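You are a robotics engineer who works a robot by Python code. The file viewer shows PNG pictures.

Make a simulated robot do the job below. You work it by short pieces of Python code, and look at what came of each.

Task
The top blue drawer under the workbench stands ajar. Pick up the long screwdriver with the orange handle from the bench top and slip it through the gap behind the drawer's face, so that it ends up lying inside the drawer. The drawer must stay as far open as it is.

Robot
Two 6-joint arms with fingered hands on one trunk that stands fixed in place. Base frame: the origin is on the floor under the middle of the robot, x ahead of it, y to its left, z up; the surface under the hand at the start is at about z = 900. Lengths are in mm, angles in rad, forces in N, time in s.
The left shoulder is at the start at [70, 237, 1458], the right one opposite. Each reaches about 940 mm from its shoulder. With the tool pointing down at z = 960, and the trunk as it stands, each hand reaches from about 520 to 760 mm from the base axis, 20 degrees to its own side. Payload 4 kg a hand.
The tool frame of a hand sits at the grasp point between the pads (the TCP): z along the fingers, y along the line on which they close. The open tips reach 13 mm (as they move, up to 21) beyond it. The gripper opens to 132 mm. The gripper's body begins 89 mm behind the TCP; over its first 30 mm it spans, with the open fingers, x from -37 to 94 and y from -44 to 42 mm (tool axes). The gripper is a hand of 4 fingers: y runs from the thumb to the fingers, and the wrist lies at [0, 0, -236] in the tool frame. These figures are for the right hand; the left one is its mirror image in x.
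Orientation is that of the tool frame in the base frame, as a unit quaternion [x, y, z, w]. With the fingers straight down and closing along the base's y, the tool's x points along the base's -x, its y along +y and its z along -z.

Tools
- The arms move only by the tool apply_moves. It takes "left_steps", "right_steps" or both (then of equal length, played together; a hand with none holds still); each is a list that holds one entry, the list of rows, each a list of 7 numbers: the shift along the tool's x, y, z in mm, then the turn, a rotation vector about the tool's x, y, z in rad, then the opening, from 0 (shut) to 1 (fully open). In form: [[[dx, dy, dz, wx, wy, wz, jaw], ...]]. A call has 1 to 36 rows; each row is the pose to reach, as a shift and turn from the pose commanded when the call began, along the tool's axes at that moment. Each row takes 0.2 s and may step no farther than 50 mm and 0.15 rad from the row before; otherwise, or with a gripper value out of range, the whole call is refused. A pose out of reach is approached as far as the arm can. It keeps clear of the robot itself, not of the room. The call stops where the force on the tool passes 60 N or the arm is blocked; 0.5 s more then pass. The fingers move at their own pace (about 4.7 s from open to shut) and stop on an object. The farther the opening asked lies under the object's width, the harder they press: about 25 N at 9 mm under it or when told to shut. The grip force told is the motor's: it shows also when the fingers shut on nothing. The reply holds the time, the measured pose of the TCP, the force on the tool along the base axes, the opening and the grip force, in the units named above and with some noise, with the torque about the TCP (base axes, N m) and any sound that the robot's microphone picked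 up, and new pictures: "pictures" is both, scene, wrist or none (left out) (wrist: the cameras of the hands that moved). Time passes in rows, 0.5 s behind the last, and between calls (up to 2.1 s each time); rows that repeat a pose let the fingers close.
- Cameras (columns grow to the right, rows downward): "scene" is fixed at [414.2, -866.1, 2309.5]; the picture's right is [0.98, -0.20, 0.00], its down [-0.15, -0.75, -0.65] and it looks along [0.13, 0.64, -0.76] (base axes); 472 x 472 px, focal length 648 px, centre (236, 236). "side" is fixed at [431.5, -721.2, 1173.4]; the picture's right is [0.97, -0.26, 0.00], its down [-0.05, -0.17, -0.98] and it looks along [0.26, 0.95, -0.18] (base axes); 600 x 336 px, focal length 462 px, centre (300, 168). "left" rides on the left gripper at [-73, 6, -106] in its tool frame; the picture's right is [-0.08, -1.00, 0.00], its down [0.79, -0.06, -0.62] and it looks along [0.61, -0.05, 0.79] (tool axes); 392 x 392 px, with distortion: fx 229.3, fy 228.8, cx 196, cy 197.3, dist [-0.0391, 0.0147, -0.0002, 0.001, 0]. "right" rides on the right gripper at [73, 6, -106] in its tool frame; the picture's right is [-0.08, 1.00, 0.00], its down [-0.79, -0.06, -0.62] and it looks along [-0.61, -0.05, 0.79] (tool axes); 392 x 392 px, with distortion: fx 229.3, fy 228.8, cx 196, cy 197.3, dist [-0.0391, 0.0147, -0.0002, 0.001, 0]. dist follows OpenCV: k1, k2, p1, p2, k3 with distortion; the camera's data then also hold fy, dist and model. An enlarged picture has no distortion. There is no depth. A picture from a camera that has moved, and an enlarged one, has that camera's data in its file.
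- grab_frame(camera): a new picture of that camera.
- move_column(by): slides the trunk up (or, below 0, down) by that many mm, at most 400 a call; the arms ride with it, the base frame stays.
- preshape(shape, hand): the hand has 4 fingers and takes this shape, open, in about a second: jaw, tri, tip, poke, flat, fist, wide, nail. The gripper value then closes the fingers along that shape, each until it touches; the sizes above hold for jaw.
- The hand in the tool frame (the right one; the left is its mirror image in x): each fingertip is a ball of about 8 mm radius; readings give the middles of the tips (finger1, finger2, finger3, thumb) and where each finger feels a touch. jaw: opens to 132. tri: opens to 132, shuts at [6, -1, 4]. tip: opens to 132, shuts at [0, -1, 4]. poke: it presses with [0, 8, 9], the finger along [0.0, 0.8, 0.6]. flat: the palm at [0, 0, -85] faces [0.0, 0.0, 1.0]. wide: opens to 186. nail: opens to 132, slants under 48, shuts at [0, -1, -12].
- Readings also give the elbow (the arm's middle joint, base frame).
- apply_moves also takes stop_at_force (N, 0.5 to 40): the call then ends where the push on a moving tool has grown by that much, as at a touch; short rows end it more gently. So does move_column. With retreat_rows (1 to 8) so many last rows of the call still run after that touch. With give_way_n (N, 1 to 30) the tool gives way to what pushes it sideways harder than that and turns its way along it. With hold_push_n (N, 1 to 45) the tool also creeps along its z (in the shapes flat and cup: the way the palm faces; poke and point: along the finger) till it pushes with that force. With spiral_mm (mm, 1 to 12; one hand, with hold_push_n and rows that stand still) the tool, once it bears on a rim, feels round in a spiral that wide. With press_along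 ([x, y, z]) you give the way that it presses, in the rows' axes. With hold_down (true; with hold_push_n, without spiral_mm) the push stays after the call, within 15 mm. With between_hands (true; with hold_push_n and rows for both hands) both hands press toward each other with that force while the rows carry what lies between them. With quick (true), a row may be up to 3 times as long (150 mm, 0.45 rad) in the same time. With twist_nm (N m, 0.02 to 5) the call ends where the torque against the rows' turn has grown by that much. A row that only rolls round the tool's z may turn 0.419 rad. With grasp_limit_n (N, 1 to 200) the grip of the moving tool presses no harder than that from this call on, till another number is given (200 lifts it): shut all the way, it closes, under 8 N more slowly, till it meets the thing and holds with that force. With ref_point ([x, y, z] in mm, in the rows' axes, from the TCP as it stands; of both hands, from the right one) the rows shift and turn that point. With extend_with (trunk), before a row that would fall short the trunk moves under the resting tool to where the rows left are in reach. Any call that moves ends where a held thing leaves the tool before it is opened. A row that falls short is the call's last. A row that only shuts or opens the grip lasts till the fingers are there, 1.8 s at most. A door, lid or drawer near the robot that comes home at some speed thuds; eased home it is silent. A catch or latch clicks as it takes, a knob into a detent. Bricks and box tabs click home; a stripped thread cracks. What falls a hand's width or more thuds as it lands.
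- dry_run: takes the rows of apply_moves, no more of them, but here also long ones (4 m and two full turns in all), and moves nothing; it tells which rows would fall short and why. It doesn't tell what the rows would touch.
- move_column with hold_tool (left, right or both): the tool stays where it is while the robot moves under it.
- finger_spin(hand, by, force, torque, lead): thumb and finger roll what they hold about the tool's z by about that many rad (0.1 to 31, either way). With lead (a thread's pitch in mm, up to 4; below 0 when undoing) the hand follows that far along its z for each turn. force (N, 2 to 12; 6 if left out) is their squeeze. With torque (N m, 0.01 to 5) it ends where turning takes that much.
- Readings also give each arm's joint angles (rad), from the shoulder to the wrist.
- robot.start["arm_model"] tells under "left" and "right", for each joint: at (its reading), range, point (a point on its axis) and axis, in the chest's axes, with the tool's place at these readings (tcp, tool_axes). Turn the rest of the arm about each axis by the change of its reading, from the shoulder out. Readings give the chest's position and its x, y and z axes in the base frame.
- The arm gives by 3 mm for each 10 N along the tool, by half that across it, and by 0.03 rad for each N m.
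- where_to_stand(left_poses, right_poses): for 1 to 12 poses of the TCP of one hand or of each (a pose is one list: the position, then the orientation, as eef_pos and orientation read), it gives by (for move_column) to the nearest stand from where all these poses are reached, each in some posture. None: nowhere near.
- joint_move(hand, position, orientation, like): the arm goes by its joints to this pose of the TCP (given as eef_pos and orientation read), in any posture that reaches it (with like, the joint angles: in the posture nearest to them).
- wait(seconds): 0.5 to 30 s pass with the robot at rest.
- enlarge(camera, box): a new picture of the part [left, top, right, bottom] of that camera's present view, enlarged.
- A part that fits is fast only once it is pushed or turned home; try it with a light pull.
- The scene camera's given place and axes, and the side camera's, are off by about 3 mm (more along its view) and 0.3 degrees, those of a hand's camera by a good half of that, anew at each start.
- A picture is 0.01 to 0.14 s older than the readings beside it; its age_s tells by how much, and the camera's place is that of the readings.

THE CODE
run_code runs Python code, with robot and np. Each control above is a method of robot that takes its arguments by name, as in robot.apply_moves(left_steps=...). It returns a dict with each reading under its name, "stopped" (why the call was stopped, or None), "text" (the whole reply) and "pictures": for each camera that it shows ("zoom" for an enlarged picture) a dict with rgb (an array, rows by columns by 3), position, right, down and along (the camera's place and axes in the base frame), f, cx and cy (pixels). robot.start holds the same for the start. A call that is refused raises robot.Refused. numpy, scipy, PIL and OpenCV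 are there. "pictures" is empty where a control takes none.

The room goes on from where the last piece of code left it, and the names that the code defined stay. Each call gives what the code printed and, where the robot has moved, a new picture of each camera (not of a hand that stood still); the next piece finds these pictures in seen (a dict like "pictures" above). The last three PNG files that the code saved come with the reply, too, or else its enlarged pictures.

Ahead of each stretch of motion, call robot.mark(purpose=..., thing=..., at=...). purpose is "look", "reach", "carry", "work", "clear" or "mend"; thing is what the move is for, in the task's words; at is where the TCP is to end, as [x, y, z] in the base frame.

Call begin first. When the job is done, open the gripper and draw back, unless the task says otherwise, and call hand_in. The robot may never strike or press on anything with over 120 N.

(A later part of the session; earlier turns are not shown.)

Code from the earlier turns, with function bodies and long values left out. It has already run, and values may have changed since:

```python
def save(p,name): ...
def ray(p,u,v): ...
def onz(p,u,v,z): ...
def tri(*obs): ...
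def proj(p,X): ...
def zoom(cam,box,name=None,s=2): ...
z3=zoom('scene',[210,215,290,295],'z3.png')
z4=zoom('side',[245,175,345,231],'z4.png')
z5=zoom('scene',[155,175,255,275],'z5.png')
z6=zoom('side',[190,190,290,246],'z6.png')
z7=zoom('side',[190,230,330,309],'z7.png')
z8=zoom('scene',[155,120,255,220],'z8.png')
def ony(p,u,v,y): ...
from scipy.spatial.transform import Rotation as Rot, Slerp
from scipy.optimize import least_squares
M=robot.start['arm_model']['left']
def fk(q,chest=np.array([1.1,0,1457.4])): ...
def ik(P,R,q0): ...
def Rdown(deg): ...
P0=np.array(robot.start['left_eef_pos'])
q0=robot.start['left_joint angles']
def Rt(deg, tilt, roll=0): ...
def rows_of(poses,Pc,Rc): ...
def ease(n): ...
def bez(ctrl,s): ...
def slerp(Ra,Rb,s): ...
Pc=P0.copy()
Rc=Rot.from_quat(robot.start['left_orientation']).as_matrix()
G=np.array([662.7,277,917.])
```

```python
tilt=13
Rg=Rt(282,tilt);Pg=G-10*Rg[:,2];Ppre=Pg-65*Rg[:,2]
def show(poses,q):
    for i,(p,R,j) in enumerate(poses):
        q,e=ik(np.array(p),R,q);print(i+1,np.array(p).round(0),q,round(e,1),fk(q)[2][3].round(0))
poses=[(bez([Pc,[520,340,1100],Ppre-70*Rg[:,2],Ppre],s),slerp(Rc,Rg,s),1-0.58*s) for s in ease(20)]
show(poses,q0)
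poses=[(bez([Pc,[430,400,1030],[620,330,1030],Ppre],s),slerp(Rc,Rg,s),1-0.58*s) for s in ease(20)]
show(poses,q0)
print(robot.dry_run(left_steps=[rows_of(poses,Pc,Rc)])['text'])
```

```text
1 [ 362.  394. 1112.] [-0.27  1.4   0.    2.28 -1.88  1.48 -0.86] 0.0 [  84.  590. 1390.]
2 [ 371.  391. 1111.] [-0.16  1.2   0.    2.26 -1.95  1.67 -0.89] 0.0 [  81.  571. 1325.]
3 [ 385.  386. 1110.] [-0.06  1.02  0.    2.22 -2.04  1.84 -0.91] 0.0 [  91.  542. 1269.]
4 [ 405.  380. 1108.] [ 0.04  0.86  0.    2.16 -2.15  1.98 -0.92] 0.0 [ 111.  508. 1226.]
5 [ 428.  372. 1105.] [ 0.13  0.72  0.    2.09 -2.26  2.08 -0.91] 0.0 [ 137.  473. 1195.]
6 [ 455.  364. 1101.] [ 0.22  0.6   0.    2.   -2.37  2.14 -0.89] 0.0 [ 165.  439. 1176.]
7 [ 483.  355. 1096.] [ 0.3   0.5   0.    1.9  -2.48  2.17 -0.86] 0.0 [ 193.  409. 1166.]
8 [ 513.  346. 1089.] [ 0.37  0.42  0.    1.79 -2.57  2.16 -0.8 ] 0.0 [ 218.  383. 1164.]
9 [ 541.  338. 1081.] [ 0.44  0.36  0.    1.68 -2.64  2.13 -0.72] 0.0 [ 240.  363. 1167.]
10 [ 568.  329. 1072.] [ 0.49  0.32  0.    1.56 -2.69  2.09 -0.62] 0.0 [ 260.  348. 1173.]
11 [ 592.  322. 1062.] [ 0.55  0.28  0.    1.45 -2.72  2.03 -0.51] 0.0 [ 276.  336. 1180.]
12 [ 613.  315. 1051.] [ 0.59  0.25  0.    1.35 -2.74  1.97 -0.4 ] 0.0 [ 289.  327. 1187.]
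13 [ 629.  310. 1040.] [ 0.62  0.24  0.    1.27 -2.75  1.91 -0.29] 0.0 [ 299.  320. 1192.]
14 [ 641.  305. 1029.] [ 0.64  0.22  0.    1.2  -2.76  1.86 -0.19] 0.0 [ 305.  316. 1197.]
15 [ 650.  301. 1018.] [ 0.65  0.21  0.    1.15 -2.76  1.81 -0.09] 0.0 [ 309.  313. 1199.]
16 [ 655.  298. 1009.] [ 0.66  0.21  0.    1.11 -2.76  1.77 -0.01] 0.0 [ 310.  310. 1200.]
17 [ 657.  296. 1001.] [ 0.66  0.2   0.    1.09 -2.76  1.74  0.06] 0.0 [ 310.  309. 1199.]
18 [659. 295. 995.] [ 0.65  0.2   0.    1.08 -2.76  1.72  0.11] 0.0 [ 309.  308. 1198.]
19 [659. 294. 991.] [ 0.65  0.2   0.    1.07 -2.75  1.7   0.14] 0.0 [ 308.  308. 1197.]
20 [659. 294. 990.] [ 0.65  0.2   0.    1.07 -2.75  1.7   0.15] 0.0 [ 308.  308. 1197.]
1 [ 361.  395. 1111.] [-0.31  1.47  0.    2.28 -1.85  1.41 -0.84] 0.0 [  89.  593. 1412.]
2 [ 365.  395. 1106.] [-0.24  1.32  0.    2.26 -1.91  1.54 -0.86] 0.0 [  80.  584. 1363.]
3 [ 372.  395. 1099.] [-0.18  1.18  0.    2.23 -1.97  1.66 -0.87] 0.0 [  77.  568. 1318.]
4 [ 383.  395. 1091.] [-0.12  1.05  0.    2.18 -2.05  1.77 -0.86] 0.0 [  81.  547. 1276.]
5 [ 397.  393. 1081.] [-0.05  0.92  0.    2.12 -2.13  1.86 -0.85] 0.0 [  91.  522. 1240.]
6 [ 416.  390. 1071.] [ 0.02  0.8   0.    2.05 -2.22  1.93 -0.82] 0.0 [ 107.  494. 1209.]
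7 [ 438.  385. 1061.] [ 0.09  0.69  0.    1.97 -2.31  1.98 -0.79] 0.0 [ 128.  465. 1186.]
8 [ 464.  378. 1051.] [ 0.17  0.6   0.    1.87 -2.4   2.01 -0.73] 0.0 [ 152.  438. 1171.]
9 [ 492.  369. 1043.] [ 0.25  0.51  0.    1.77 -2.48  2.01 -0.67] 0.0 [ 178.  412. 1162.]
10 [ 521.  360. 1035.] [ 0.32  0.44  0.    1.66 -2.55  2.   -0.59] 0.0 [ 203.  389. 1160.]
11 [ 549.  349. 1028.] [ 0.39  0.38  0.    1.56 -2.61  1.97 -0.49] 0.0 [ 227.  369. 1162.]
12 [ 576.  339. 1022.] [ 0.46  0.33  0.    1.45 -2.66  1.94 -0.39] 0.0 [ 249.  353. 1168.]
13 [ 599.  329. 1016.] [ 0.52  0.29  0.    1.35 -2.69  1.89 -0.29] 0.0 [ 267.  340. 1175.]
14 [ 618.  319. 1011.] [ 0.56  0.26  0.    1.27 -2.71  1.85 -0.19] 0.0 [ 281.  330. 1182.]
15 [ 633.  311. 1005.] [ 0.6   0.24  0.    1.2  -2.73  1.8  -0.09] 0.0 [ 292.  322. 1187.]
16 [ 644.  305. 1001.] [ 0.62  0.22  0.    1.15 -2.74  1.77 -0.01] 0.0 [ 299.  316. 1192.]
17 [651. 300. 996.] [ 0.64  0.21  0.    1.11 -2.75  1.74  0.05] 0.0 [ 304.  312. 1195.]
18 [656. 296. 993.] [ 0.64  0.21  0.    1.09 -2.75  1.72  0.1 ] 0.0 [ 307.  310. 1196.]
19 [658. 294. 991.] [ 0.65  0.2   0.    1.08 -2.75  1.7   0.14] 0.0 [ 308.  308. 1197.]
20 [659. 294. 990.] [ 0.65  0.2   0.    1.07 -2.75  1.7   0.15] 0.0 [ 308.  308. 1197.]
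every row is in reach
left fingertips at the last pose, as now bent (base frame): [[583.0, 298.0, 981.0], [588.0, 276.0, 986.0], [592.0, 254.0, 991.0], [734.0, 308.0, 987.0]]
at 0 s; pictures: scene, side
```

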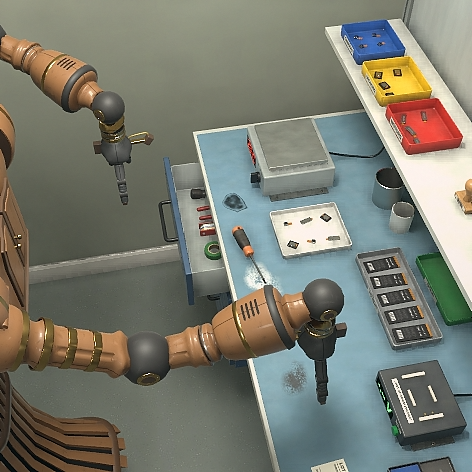

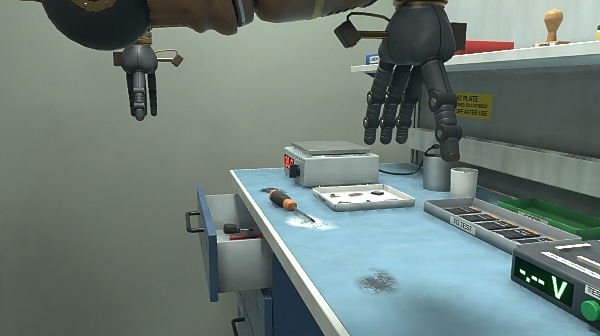

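```python
def go(poses,**kw):
    global Pc,Rc,last
    r=robot.apply_moves(left_steps=[rows_of(poses,Pc,Rc)],**kw);last=r
    if r['stopped'] is None: Pc=np.array(poses[-1][0],float);Rc=poses[-1][1]
    else: Pc=np.array(r['left_eef_pos']);Rc=Rot.from_quat(r['left_orientation']).as_matrix()
    print('\n'.join(l for l in r['text'].split('\n') if not l.startswith('right')));print('stopped:',r['stopped'],'cmd',Pc)
    return r
tilt=12.5
Rg=Rt(282.5,tilt);Pg=G-10*Rg[:,2];Ppre=Pg-55*Rg[:,2]
poses=[(bez([Pc,[425,405,1020],[620,335,1015],Ppre],s),slerp(Rc,Rg,s),1-0.6*min(1,(i+1)/16)) for i,s in enumerate(ease(20))]
d=robot.dry_run(left_steps=[rows_of(poses+[(Pg,Rg,.4)],Pc,Rc)])['text'];print(d)
assert 'every row' in d
robot.mark(purpose='reach',thing='long screwdriver with the orange handle',at=[float(x) for x in Pg])
r=go(poses)
za=zoom('side',[180,95,390,213],'za.png')
zb=zoom('left',[0,0,392,392],'zb.png')
zc=zoom('scene',[190,160,320,290],'zc.png')
```

```text
every row is in reach
left fingertips at the last pose, as now bent (base frame): [[586.0, 283.0, 918.0], [591.0, 261.0, 923.0], [596.0, 239.0, 928.0], [737.0, 294.0, 924.0]]
time_s: 4.4
left_eef_pos: [661.4, 289.1, 982.2]
left_orientation: [0.774, -0.623, 0.085, 0.067]
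left_wrist_force: [-1.2, 0.4, 0.2]
left_ft_torque: [0.01, 0.0, -0.02]
left_width: 52.4
left_grasp_force: 0.2
left_shape: jaw
left_fingertips: [[-22.4, 33.4, 4.5], [-0.4, 34.1, 4.7], [22.8, 33.9, 5.2], [-0.2, -36.2, 3.0]]
left_joint angles: [0.653, 0.185, 0.0, 1.051, -2.777, 1.679, 0.148]
left_elbow: [307.5, 300.5, 1199.3]
left joints allow a turn about the tool's z of: [3.142, -2.793]
trunk travel left (down, up): [-940.0, 0.0]
chest position: [1.1, -0.2, 1456.9]
chest axes: [[1.0, 0.0001, -0.0004], [-0.0001, 1.0, 0.0], [0.0004, 0.0, 1.0]]
stopped: None cmd [659.66 290.74 980.46]
at 4 s; pictures: scene, left, side, za.png, zb.png, zc.png
```

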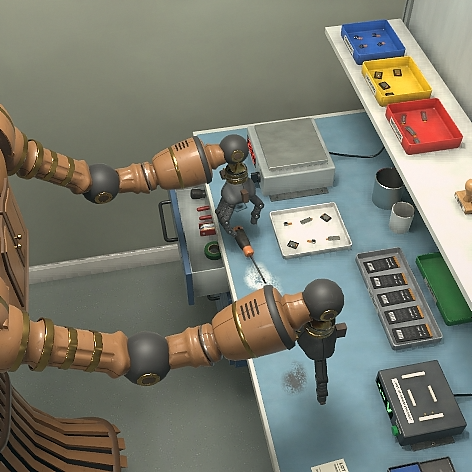

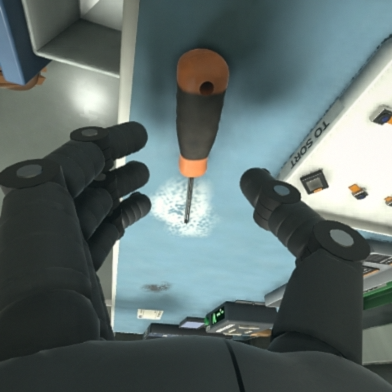

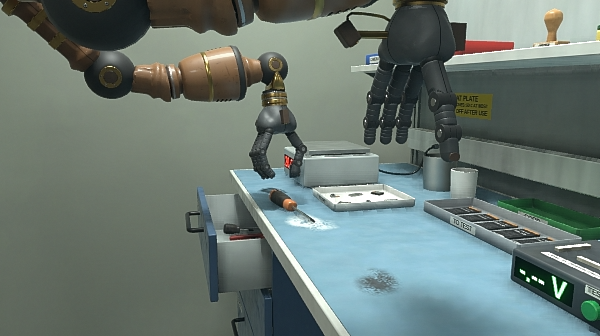

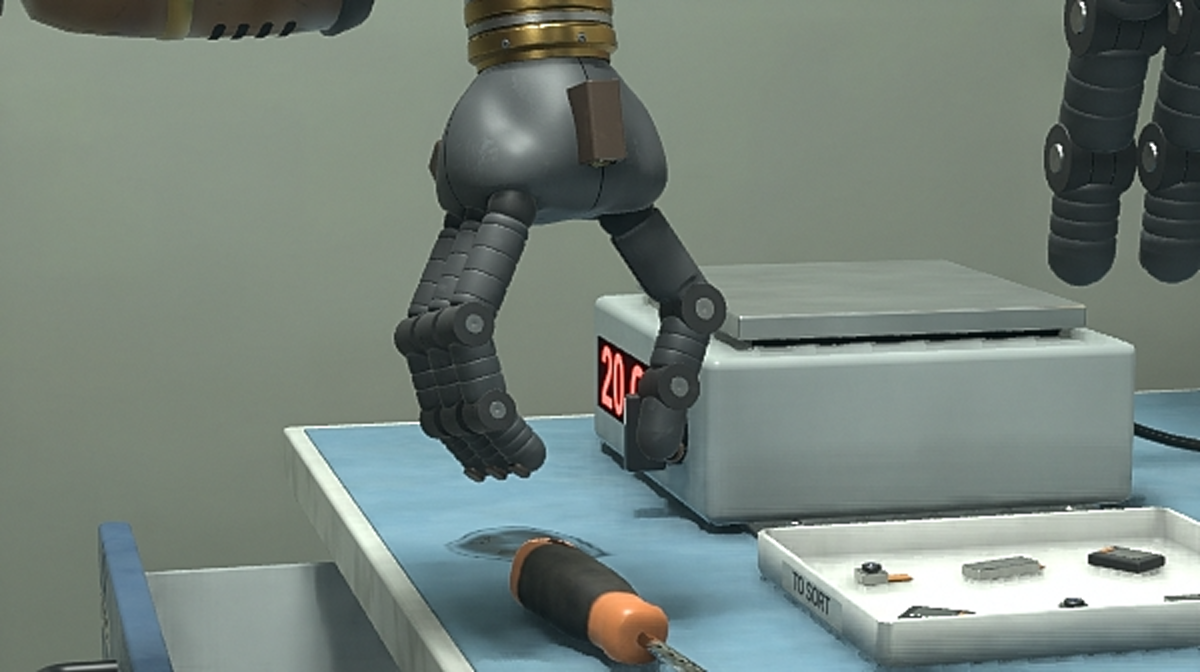

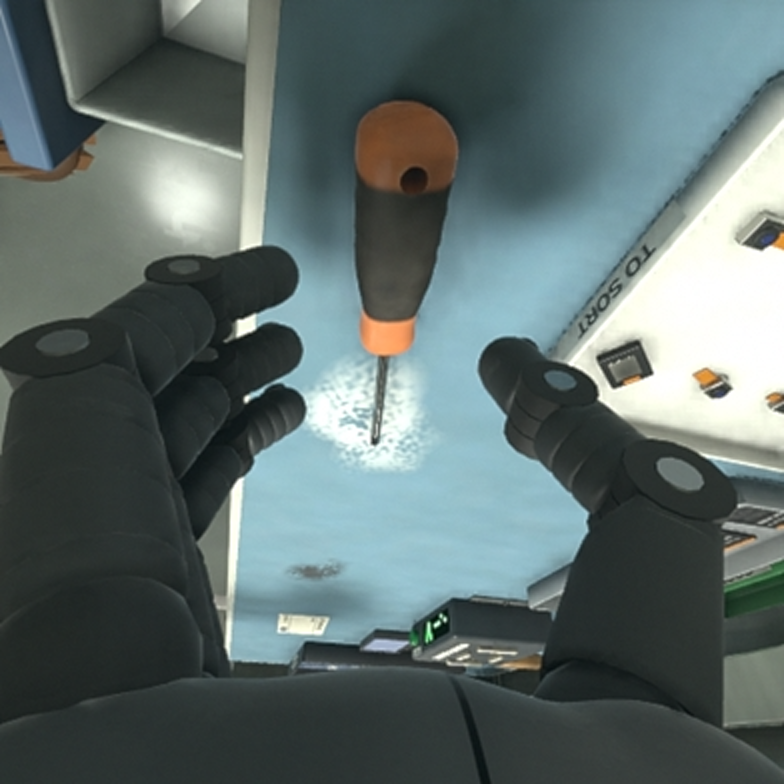

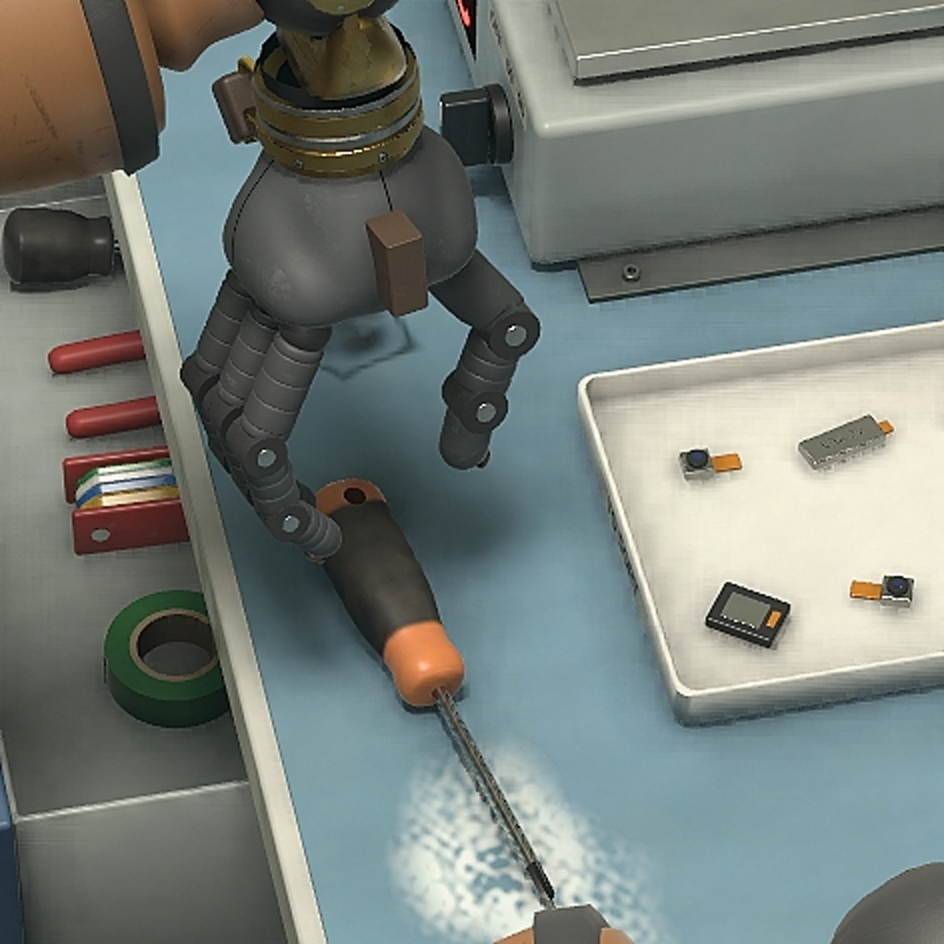

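```python
g=robot.grab_frame(camera='left');print(g['text'][:600])
Pm=np.array(g.get('left_eef_pos',r['left_eef_pos']));Rm=Rot.from_quat(g.get('left_orientation',r['left_orientation'])).as_matrix()
def tool(X): return (Rm.T@(np.array(X)-Pm)).round(1)
for n,a,c in [('f pip',(474,324),(265,458)),('f dip',(497,411),(290,524)),('f tip',(527,453),(322,538)),('t pip',(705,308),(515,335)),('t dip',(679,386),(485,412)),('t tip',(658,441),(463,446))]:
    X,e=tri((za,*a),(zc,*c));print(n,X,e,tool(X))
for n,a,b in [('t pip',(705,308),(679,473)),('t dip',(679,386),(560,380))]:
    X,e=tri((za,*a),(zb,*b));print(n,X,e,tool(X))
print('tip',tri((z3,660,811),(z4,843,565),(zb,375,444)))
print('hole',tri((z3,340,156),(z4,394,182),(zb,414,179)))
for n,(u,v,zz) in dict(L=(355,165,919),R=(458,160,919),L2=(356,255,917),R2=(438,257,917),L3=(360,335,913),R3=(415,337,913),tip=(375,444,905),butt=(406,100,919),edge1=(250,0,900),edge2=(240,240,900),mat=(281,0,900)).items(): print(n,onz(zb,u,v,zz))
print('face corner',onz(zb,54,168,861),'wall corner',onz(zb,72,106,837.5), 'floor corner',ony(zb,162,38,252))
```

```text
taken
f pip [ 612.3  248.4 1032.8] [0.6, 0.6] [ 39.5  56.6 -43.2]
f dip [620.1 243.6 999.9] [0.9, 0.9] [38.6 50.  -9.7]
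f tip [633.  249.9 981.9] [1.2, 1.2] [31.4 36.1  7.2]
t pip [ 715.4  293.2 1029.3] [0.7, 0.7] [ 17.5 -53.7 -44.3]
t dip [702.4 284.1 999.4] [1.0, 1.0] [ 17.  -39.  -13.8]
t tip [695.3 289.1 976.4] [1.3, 1.3] [  5.8 -33.1   7.3]
t pip [ 719.8  316.3 1023.7] [2.7, 2.7] [ -4.8 -63.  -43.4]
t dip [705.  307.  993.2] [3.4, 3.4] [ -5.6 -46.4 -12.4]
tip (array([694.8, 129. , 903. ]), [1.8, 1.8, 0.9])
hole (array([659.2, 317.4, 927.9]), [2.8, 2.5, 1.9])
L [639.54 314.06 919.  ]
R [671.35 325.44 919.  ]
L2 [647.62 279.79 917.  ]
R2 [678.73 288.49 917.  ]
L3 [659.6  235.04 913.  ]
R3 [685.16 241.71 913.  ]
tip [693.6  133.48 905.  ]
butt [649.88 336.76 919.  ]
edge1 [600.39 342.24 900.  ]
edge2 [600.02 261.09 900.  ]
mat [609.07 344.85 900.  ]
face corner [508.06 246.42 861.  ] wall corner [509.81 265.62 837.5 ] floor corner [494.96 252.   674.43]
at 4 s; pictures: none, as the robot has not moved
```

```python
zh=zoom('side',[60,20,240,125])
def t0(u,v,y): 
    X=ony(zh,u,v,y);return np.array([359.3-X[0],X[1]-395.2,1112.1-X[2]]).round(1)
for n,(u,v,y) in dict(boxtop=(363,203,388),boxbot=(369,293,388),palmL=(414,260,395),palmL2=(425,315,410),palmL3=(447,337,420),palmR=(650,275,395),palmR2=(633,335,420),cam1=(737,268,400),cam2=(745,292,400),cam3=(772,301,400),cam4=(815,247,400),fL=(447,345,425),fR=(634,345,425),tipL=(476,600,469),tipR=(646,600,469),thumb=(535,618,319),palmbot=(575,347,395)).items(): print(n,t0(u,v,y))
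ps=[];Rs=[]
for i in range(8):
    p=robot.grab_frame(camera='left')['pictures']['left'];ps.append(p['position']);Rs.append(np.c_[p['right'],p['down'],p['along']])
print(np.mean(ps,0),np.std(ps,0),'cam in tool',tool(np.mean(ps,0)))
print(Pc+Rc@np.array([-73,6,-106]))
zd=zoom('left',[0,0,140,140],'zd.png')
ze=zoom('left',[130,40,280,190],'ze.png')
```

```text
boxtop [  50.8   -7.2 -134. ]
boxbot [  50.9   -7.2 -103.9]
palmL [  36.3   -0.2 -115.5]
palmL2 [ 35.4  14.8 -97.4]
palmL3 [ 29.4  24.8 -90.1]
palmR [ -41.7   -0.2 -111.4]
palmR2 [-34.   24.8 -91.2]
cam1 [ -71.5    4.8 -114.4]
cam2 [ -73.8    4.8 -106.1]
cam3 [ -83.     4.8 -103. ]
cam4 [ -98.8    4.8 -122.2]
fL [ 30.1  29.8 -87.4]
fR [-34.   29.8 -87.8]
tipL [29.6 73.8  6. ]
tipR [-31.9  73.8   7. ]
thumb [ -1.4 -76.2   3.8]
palmbot [-15.1  -0.2 -86.3]
[ 635.2  380.7 1070.7] [0. 0. 0.] cam in tool [ -73.8    5.8 -106.9]
[ 633.41  381.42 1068.15]
at 4 s; pictures: zd.png, ze.png
```

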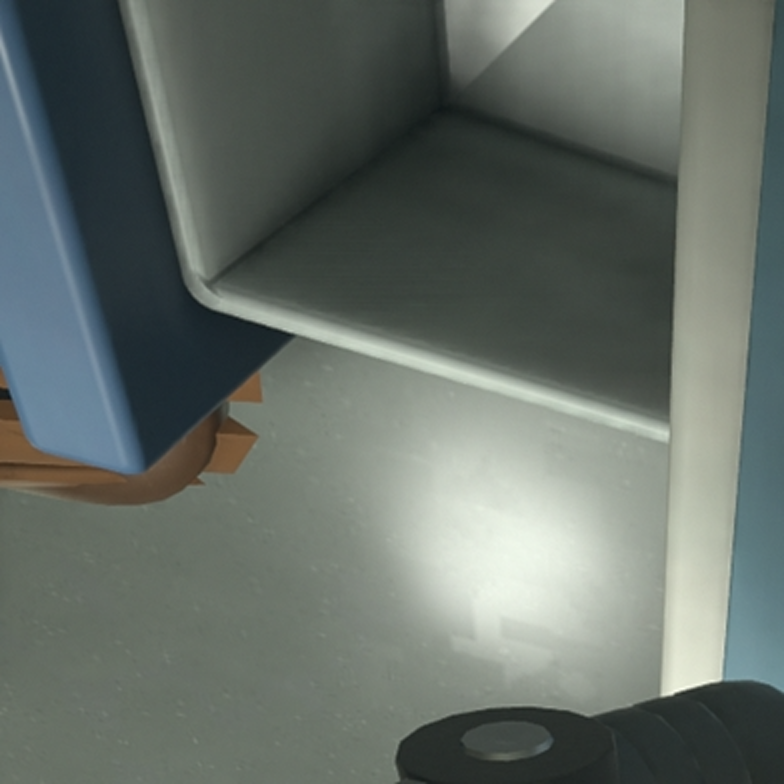

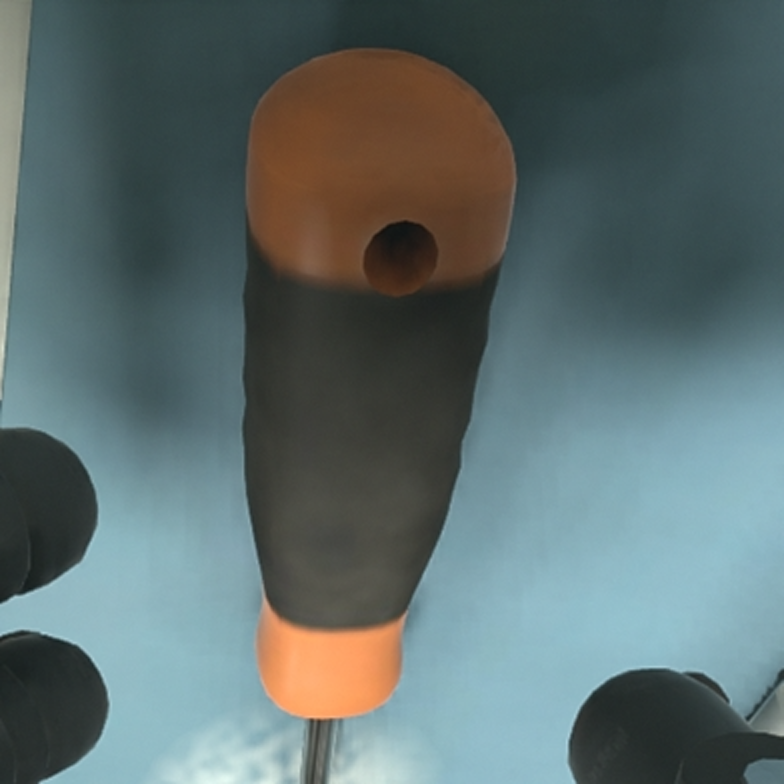

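```python
print(fk(r['left_joint angles'],np.array(r['chest position']))[0])
def seg(a,b,ra,rb,n=8): return [np.r_[np.array(a)*(1-t)+np.array(b)*t,ra*(1-t)+rb*t] for t in np.linspace(0,1,n)]
def hand_model():
    S=[]
    for x in (-23,0,23):
        S+=seg((x,28,5),(x,43,-11),8,9.5)+seg((x,43,-11),(x,51,-45),9.5,10)+seg((x,51,-45),(x,27,-90),10,10)
    S+=seg((0,-30,3),(0,-38,-16),9,11)+seg((0,-38,-16),(0,-54,-46),11,12)+seg((0,-54,-46),(0,-25,-88),12,12)
    for zz,hx,hy in ((-86,27,34),(-90,33,39),(-97,38,43),(-105,40,45),(-115,40,43),(-125,38,39),(-138,34,33),(-150,31,31),(-180,31,31)):
        for a in np.linspace(0,2*np.pi,32,endpoint=False):
            c,s=np.cos(a),np.sin(a);S.append(np.array([hx*np.sign(c)*abs(c)**.45,hy*np.sign(s)*abs(s)**.45,zz,0]))
    for y in (-8,8):
        S+=seg((53,y,-104),(53,y,-134),0,0)+seg((38,y,-104),(53,y,-104),0,0)
    for y in (-8,20): S+=seg((-70,y,-112),(-81,y,-102),0,0)+seg((-81,y,-102),(-97,y,-122),0,0)
    S+=seg((-40,6,-118),(-72,6,-118),5,5)
    return np.array(S)
HM=hand_model()
def sd_model(c=np.array([0,0,3.5]),ang=16.5,sg=170,d=None):
    if d is None: d=np.array([np.cos(np.radians(ang)),0,np.sin(np.radians(ang))])
    P=lambda s:c+(sg-s)*d
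    return np.array(seg(P(3),P(100),3,3,25)+seg(P(112),P(130),15,14)+seg(P(130),P(160),14,17.5)+seg(P(160),P(193),17.5,17.5))
SM=sd_model()
OB=dict(face=(490,508,712,861),wall=(508,511,722,838),bench=(600,1200,866,900),rail=(635,1200,840,866),floor=(508,1000,600,722))
def clear(P,R,S):
    X=S[:,:3]@R.T+P;out={}
    for k,(x0,x1,z0,z1) in OB.items():
        dx=np.maximum(x0-X[:,0],X[:,0]-x1);dz=np.maximum(z0-X[:,2],X[:,2]-z1)
        out[k]=float(np.min(np.hypot(np.maximum(dx,0),np.maximum(dz,0))+np.minimum(np.maximum(dx,dz),0)-S[:,3]))
    return out
def Rd(tilt,lean=12,yaw=360):
    return Rot.from_rotvec([-np.radians(lean),0,0]).as_matrix()@Rt(yaw,tilt)
print('z tool',Rd(0)[:,2])
for tl in (0,3,5,7,9,11,13,16):
    best=None
    for z in np.arange(830,750,-1.):
        c=[(min(min(clear(np.array([x,330,z]),Rd(tl),HM).values()),min(clear(np.array([x,330,z]),Rd(tl),SM).values())),x) for x in np.arange(545,585,1.)]
        m=max(c)
        if m[0]>=5.5: best=(z,m)
        else: break
    if best:
        q,e=ik(np.array([best[1][1],330,best[0]]),Rd(tl),[.5,.3,0,.7,-2.8,1.2,1.3]);print(tl,best,q,round(e,1))
```

```text
[661.7  288.96 982.96]
z tool [ 0.   -0.21 -0.98]
0 (np.float64(811.0), (5.563930545223967, np.float64(557.0))) [ 0.4   0.24  0.    0.92 -2.7   1.37  1.37] 0.0
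3 (np.float64(804.0), (6.377700857044552, np.float64(558.0))) [ 0.37  0.25  0.    0.95 -2.68  1.32  1.37] 0.0
5 (np.float64(802.0), (6.173557136051301, np.float64(557.0))) [ 0.34  0.25  0.    0.98 -2.67  1.29  1.38] 0.0
7 (np.float64(799.0), (5.549816043114052, np.float64(557.0))) [ 0.31  0.25  0.    1.01 -2.66  1.25  1.38] 0.0
9 (np.float64(788.0), (5.874355869722417, np.float64(558.0))) [ 0.3   0.25  0.    0.98 -2.65  1.19  1.37] 0.0
11 (np.float64(788.0), (5.817894796434416, np.float64(562.0))) [ 0.29  0.25  0.    1.   -2.64  1.15  1.37] 0.0
13 (np.float64(789.0), (5.753296218144442, np.float64(566.0))) [ 0.27  0.25  0.    1.02 -2.63  1.12  1.37] 0.0
16 (np.float64(791.0), (5.871565222013592, np.float64(572.0))) [ 0.25  0.25  0.    1.04 -2.62  1.07  1.37] 0.0
at 4 s; pictures: none, as the robot has not moved
```

```python
Pc=np.array([661.3,289.4,982.3])
G=np.array([659.9,298.5,916.0]);Rg=Rt(282.0,12.5);Pg=G-4.5*Rg[:,2]
poses=[(Pc+(Pg-Pc)*s,slerp(Rc,Rg,s),0.4) for s in ease(7)]
poses+=[(Pg,Rg,0.15),(Pg,Rg,0.15)]
print(robot.dry_run(left_steps=[rows_of(poses,Pc,Rc)])['text'])
robot.mark(purpose='reach',thing='long screwdriver with the orange handle',at=[float(x) for x in Pg])
r=go(poses,grasp_limit_n=20)
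za=zoom('side',[220,135,360,235],'za.png')
zb=zoom('left',[0,0,392,392],'zb.png')
zc=zoom('scene',[200,190,300,290],'zc.png')
```

```text
every row is in reach
left fingertips at the last pose, as now bent (base frame): [[621.0, 314.0, 910.0], [626.0, 292.0, 915.0], [630.0, 270.0, 920.0], [694.0, 307.0, 917.0]]
time_s: 11.1
left_eef_pos: [663.0, 299.6, 926.4]
left_orientation: [0.772, -0.625, 0.094, 0.062]
left_wrist_force: [4.8, -0.5, 10.8]
left_mean force: [5.04, -1.43, 10.22]
left_ft_torque: [0.07, -0.4, -0.09]
left_width: 48.4
left_grasp_force: 4.8
left_shape: jaw
left_fingertips: [[-22.8, 25.8, 5.5], [-0.7, 26.2, 3.9], [23.3, 26.1, 4.7], [0.2, -38.5, 3.4]]
left_touch: [-, -, -, [-1.0, -34.4, 7.9]]
left_joint angles: [0.66, 0.188, 0.0, 0.871, -2.77, 1.499, 0.075]
left_elbow: [308.7, 305.4, 1196.4]
left joints allow a turn about the tool's z of: [2.967, -2.793]
trunk travel left (down, up): [-940.0, 0.0]
chest position: [-0.2, -1.7, 1456.4]
chest axes: [[1.0, 0.0001, 0.0001], [-0.0001, 1.0, 0.0007], [-0.0001, -0.0007, 1.0]]
stopped: None cmd [659.7  299.45 920.39]
at 12 s; pictures: scene, left, side, za.png, zb.png, zc.png
```

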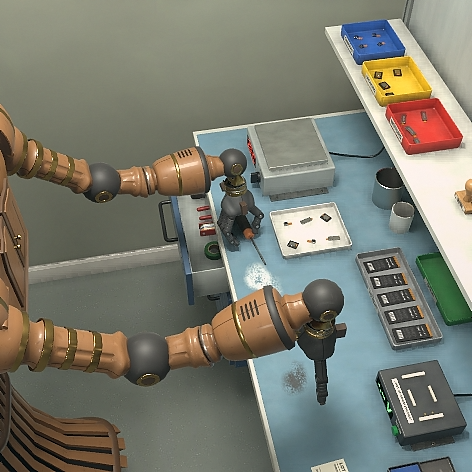

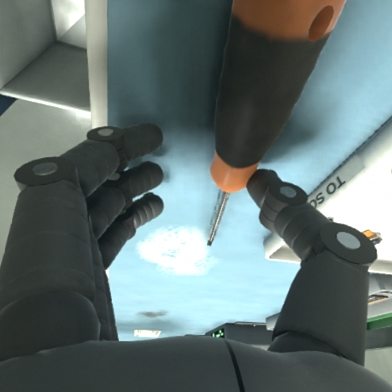

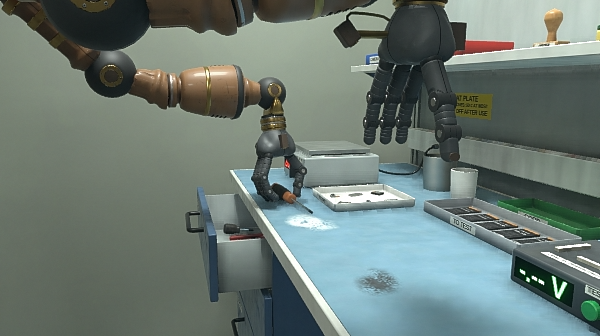

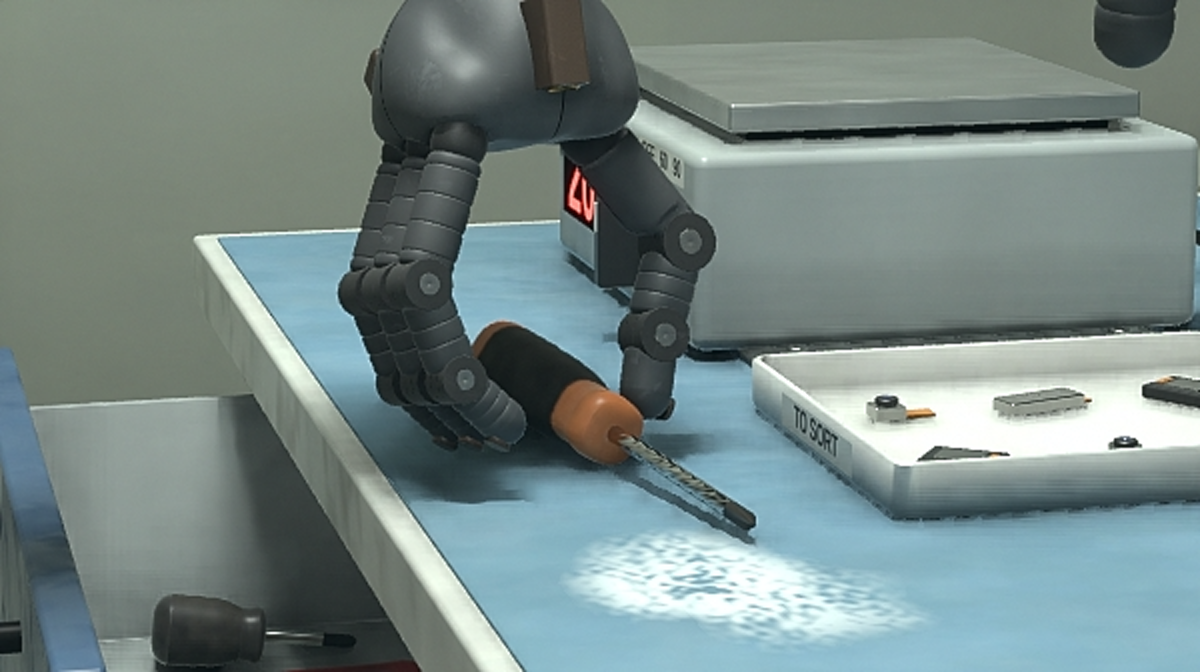

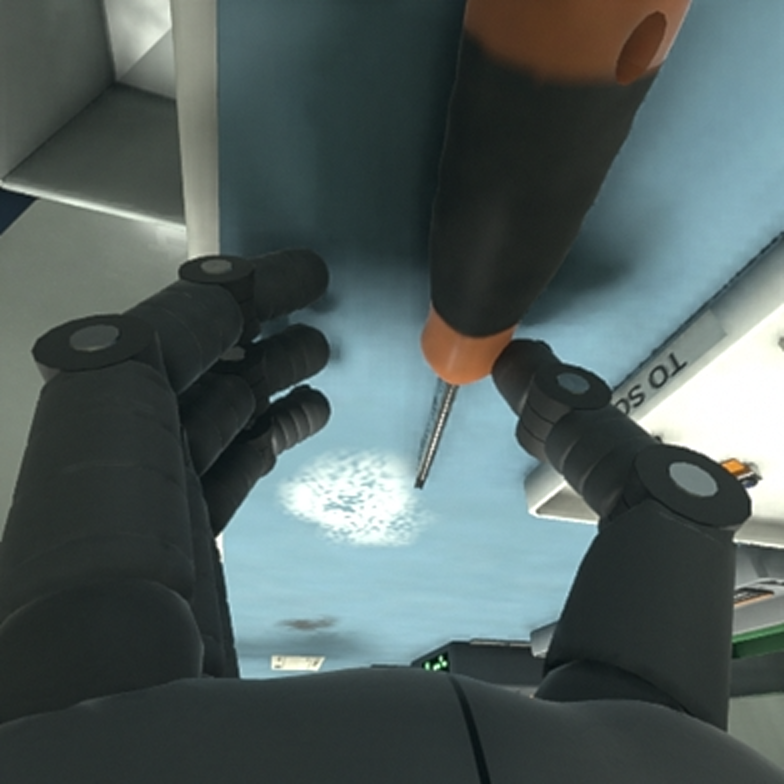

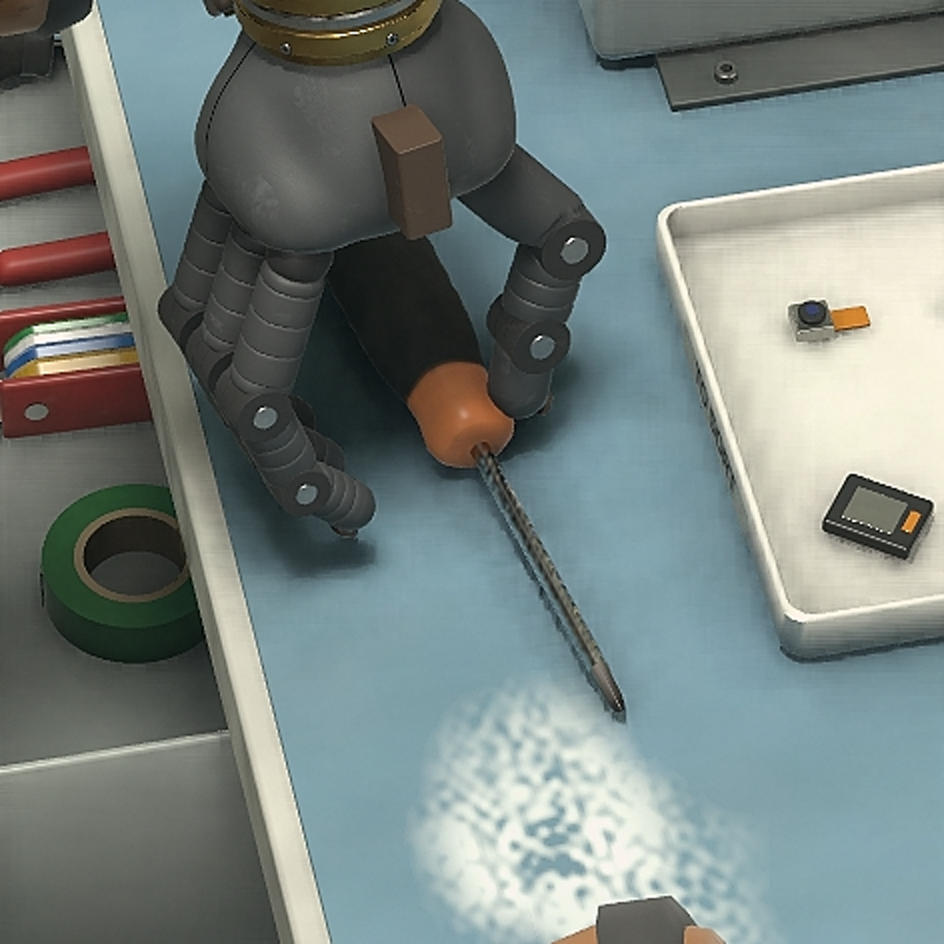

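```python
print(r['text'])
Pm=np.array(r['left_eef_pos']);Rm=Rot.from_quat(r['left_orientation']).as_matrix()
print('tip',tri((za,754,521),(zc,621,711)),tri((za,754,521),(zc,621,711),(zb,418,488)))
print('neck',tri((za,619,437),(zc,480,452)))
for n,(u,v,zz) in dict(L=(464,30,919),R=(668,58,919),L2=(434,200,917),R2=(585,220,917),L3=(421,343,914),tip=(418,488,906),edge1=(172,20,900),edge2=(188,240,900)).items(): print(n,onz(zb,u,v,zz))
print('thumb',Pm+Rm@np.array(r['left_fingertips'][3]),'touch',Pm+Rm@np.array([-1,-34.4,7.9]))
print('wall corner',onz(zb,3,184,837.5))
zs=zoom('scene',[150,110,370,330],'zs.png')
zb2=zoom('left',[0,0,392,392],'zb2.png')
```

```text
time_s: 11.1
left_eef_pos: [663.0, 299.6, 926.4]
left_orientation: [0.772, -0.625, 0.094, 0.062]
left_wrist_force: [4.8, -0.5, 10.8]
left_mean force: [5.04, -1.43, 10.22]
left_ft_torque: [0.07, -0.4, -0.09]
left_width: 48.4
left_grasp_force: 4.8
left_shape: jaw
left_fingertips: [[-22.8, 25.8, 5.5], [-0.7, 26.2, 3.9], [23.3, 26.1, 4.7], [0.2, -38.5, 3.4]]
left_touch: [-, -, -, [-1.0, -34.4, 7.9]]
left_joint angles: [0.66, 0.188, 0.0, 0.871, -2.77, 1.499, 0.075]
left_elbow: [308.7, 305.4, 1196.4]
right_eef_pos: [698.9, -237.6, 1111.0]
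right_orientation: [0.0, 1.0, 0.0, 0.0]
right_wrist_force: [0.7, 0.2, -0.1]
right_mean force: [0.66, 0.06, -0.15]
right_ft_torque: [-0.02, 0.0, 0.0]
right_width: 132.0
right_grasp_force: 0.1
right_shape: jaw
right_fingertips: [[23.3, 73.8, 6.2], [0.0, 74.4, 5.1], [-22.6, 74.0, 4.8], [0.1, -75.8, 3.5]]
right_joint angles: [0.888, 0.0, 0.0, 1.047, 0.0, -1.936, -1.571]
right_elbow: [366.5, -237.1, 1256.7]
left joints allow a turn about the tool's z of: [2.967, -2.793]
trunk travel left (down, up): [-940.0, 0.0]
chest position: [-0.2, -1.7, 1456.4]
chest axes: [[1.0, 0.0001, 0.0001], [-0.0001, 1.0, 0.0007], [-0.0001, -0.0007, 1.0]]
tip (array([707.2, 184.9, 908.2]), [1.6, 1.6]) (array([709.3, 189.6, 905.1]), [2.8, 2.3, 1.9])
neck (array([687.9, 285.2, 912.5]), [0.7, 0.7])
L [655.45 375.4  919.  ]
R [691.46 381.89 919.  ]
L2 [661.43 345.21 917.  ]
R2 [697.03 350.57 917.  ]
L3 [674.39 299.37 914.  ]
tip [710.18 192.59 906.  ]
edge1 [602.37 357.42 900.  ]
edge2 [602.47 306.64 900.  ]
thumb [700.9  306.79 923.97] touch [696.96 306.11 919.23]
wall corner [514.19 266.28 837.5 ]
at 15 s; pictures: zs.png, zb2.png
```

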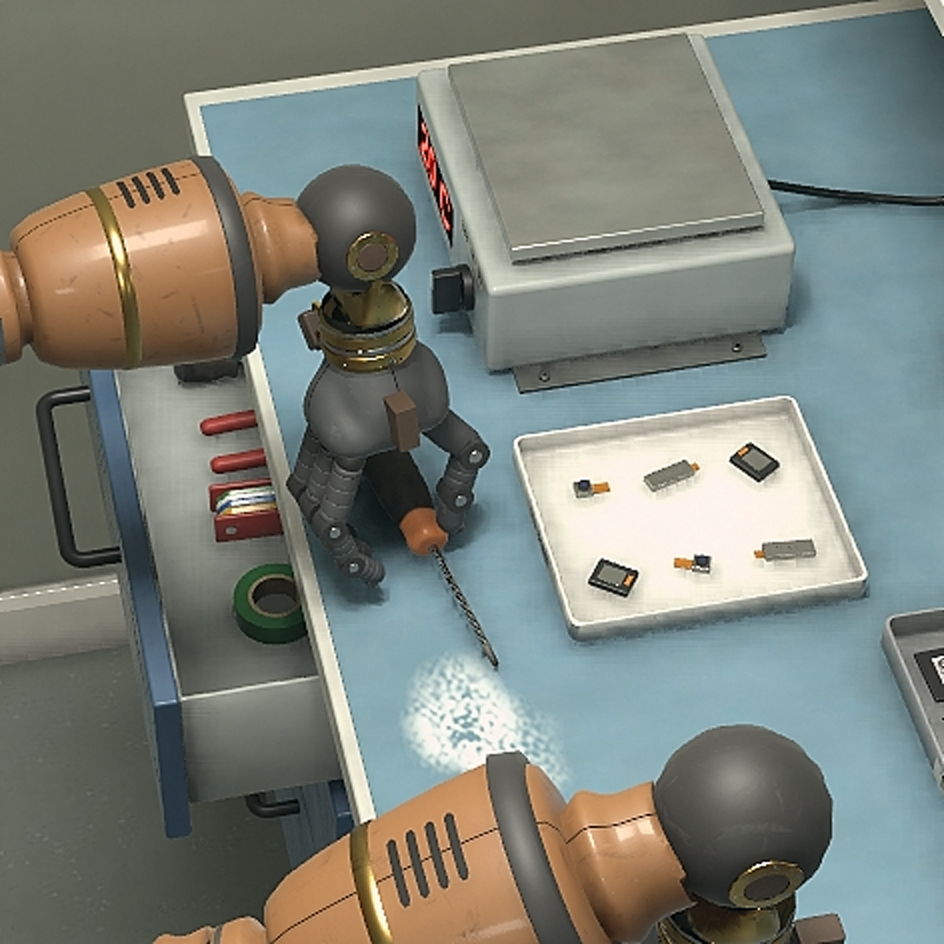

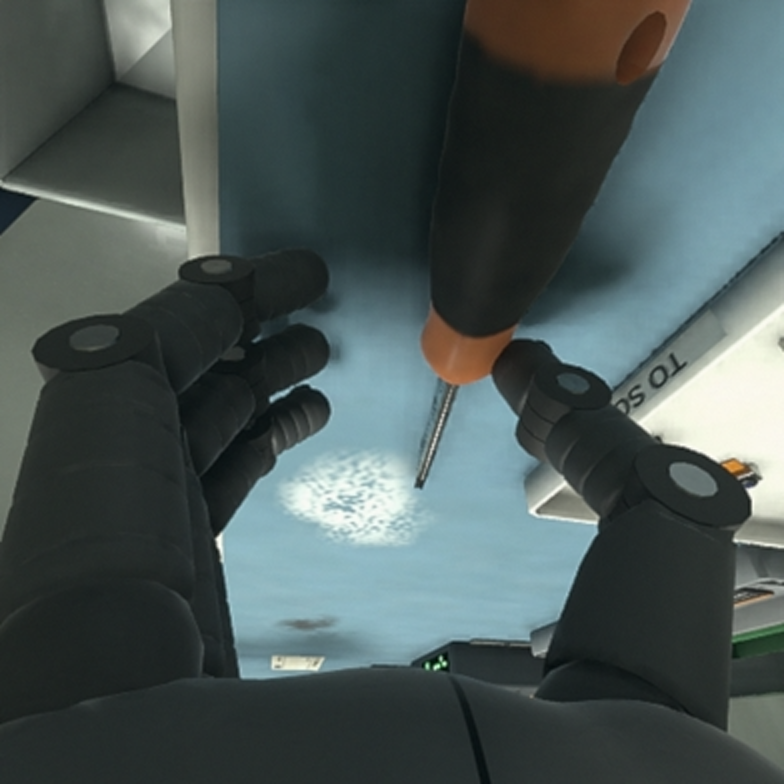

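```python
print('plate corner',onz(zs,490,368,903),'knob',onz(zs,432,312,925),'tray corner',onz(zs,516,438,925))
G=np.array([676.0,357.5,916.0]);Rg=Rt(281.3,12.5);Pg=G-4.5*Rg[:,2]
Pov=Pg+[0,-2,20]
poses=[(bez([Pc,Pc+[12,2,26],Pov+[10,-38,6],Pov],s),slerp(Rc,Rg,s),0.45) for s in ease(9)]
print(robot.dry_run(left_steps=[rows_of(poses+[(Pg,Rg,.45)],Pc,Rc)])['text'])
robot.mark(purpose='mend',thing='long screwdriver with the orange handle',at=[float(x) for x in Pg])
r=go(poses)
za=zoom('side',[220,135,360,235],'za.png')
zb=zoom('left',[0,0,392,392],'zb.png')
zc=zoom('scene',[200,180,300,280],'zc.png')
```

```text
plate corner [764.96 447.07 903.  ] knob [731.79 487.76 925.  ] tray corner [761.94 359.22 925.  ]
every row is in reach
left fingertips at the last pose, as now bent (base frame): [[645.0, 375.0, 910.0], [649.0, 353.0, 915.0], [654.0, 331.0, 920.0], [713.0, 366.0, 917.0]]
time_s: 19.1
left_eef_pos: [674.5, 358.7, 939.0]
left_orientation: [0.77, -0.629, 0.086, 0.068]
left_wrist_force: [0.6, 0.0, 0.1]
left_ft_torque: [0.0, -0.01, 0.01]
left_width: 58.8
left_grasp_force: 0.1
left_shape: jaw
left_fingertips: [[-23.3, 37.4, 4.7], [-0.5, 36.9, 5.4], [23.4, 37.7, 5.0], [-0.2, -38.5, 4.3]]
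left_joint angles: [0.782, 0.271, 0.0, 0.668, -2.728, 1.473, -0.033]
left_elbow: [334.3, 331.3, 1231.6]
left joints allow a turn about the tool's z of: [2.967, -2.967]
trunk travel left (down, up): [-940.0, 0.0]
chest position: [-0.3, 0.8, 1456.6]
chest axes: [[1.0, 0.0001, -0.0004], [-0.0001, 1.0, 0.0], [0.0004, 0.0, 1.0]]
stopped: None cmd [675.81 356.46 940.39]
at 19 s; pictures: scene, left, side, za.png, zb.png, zc.png
```

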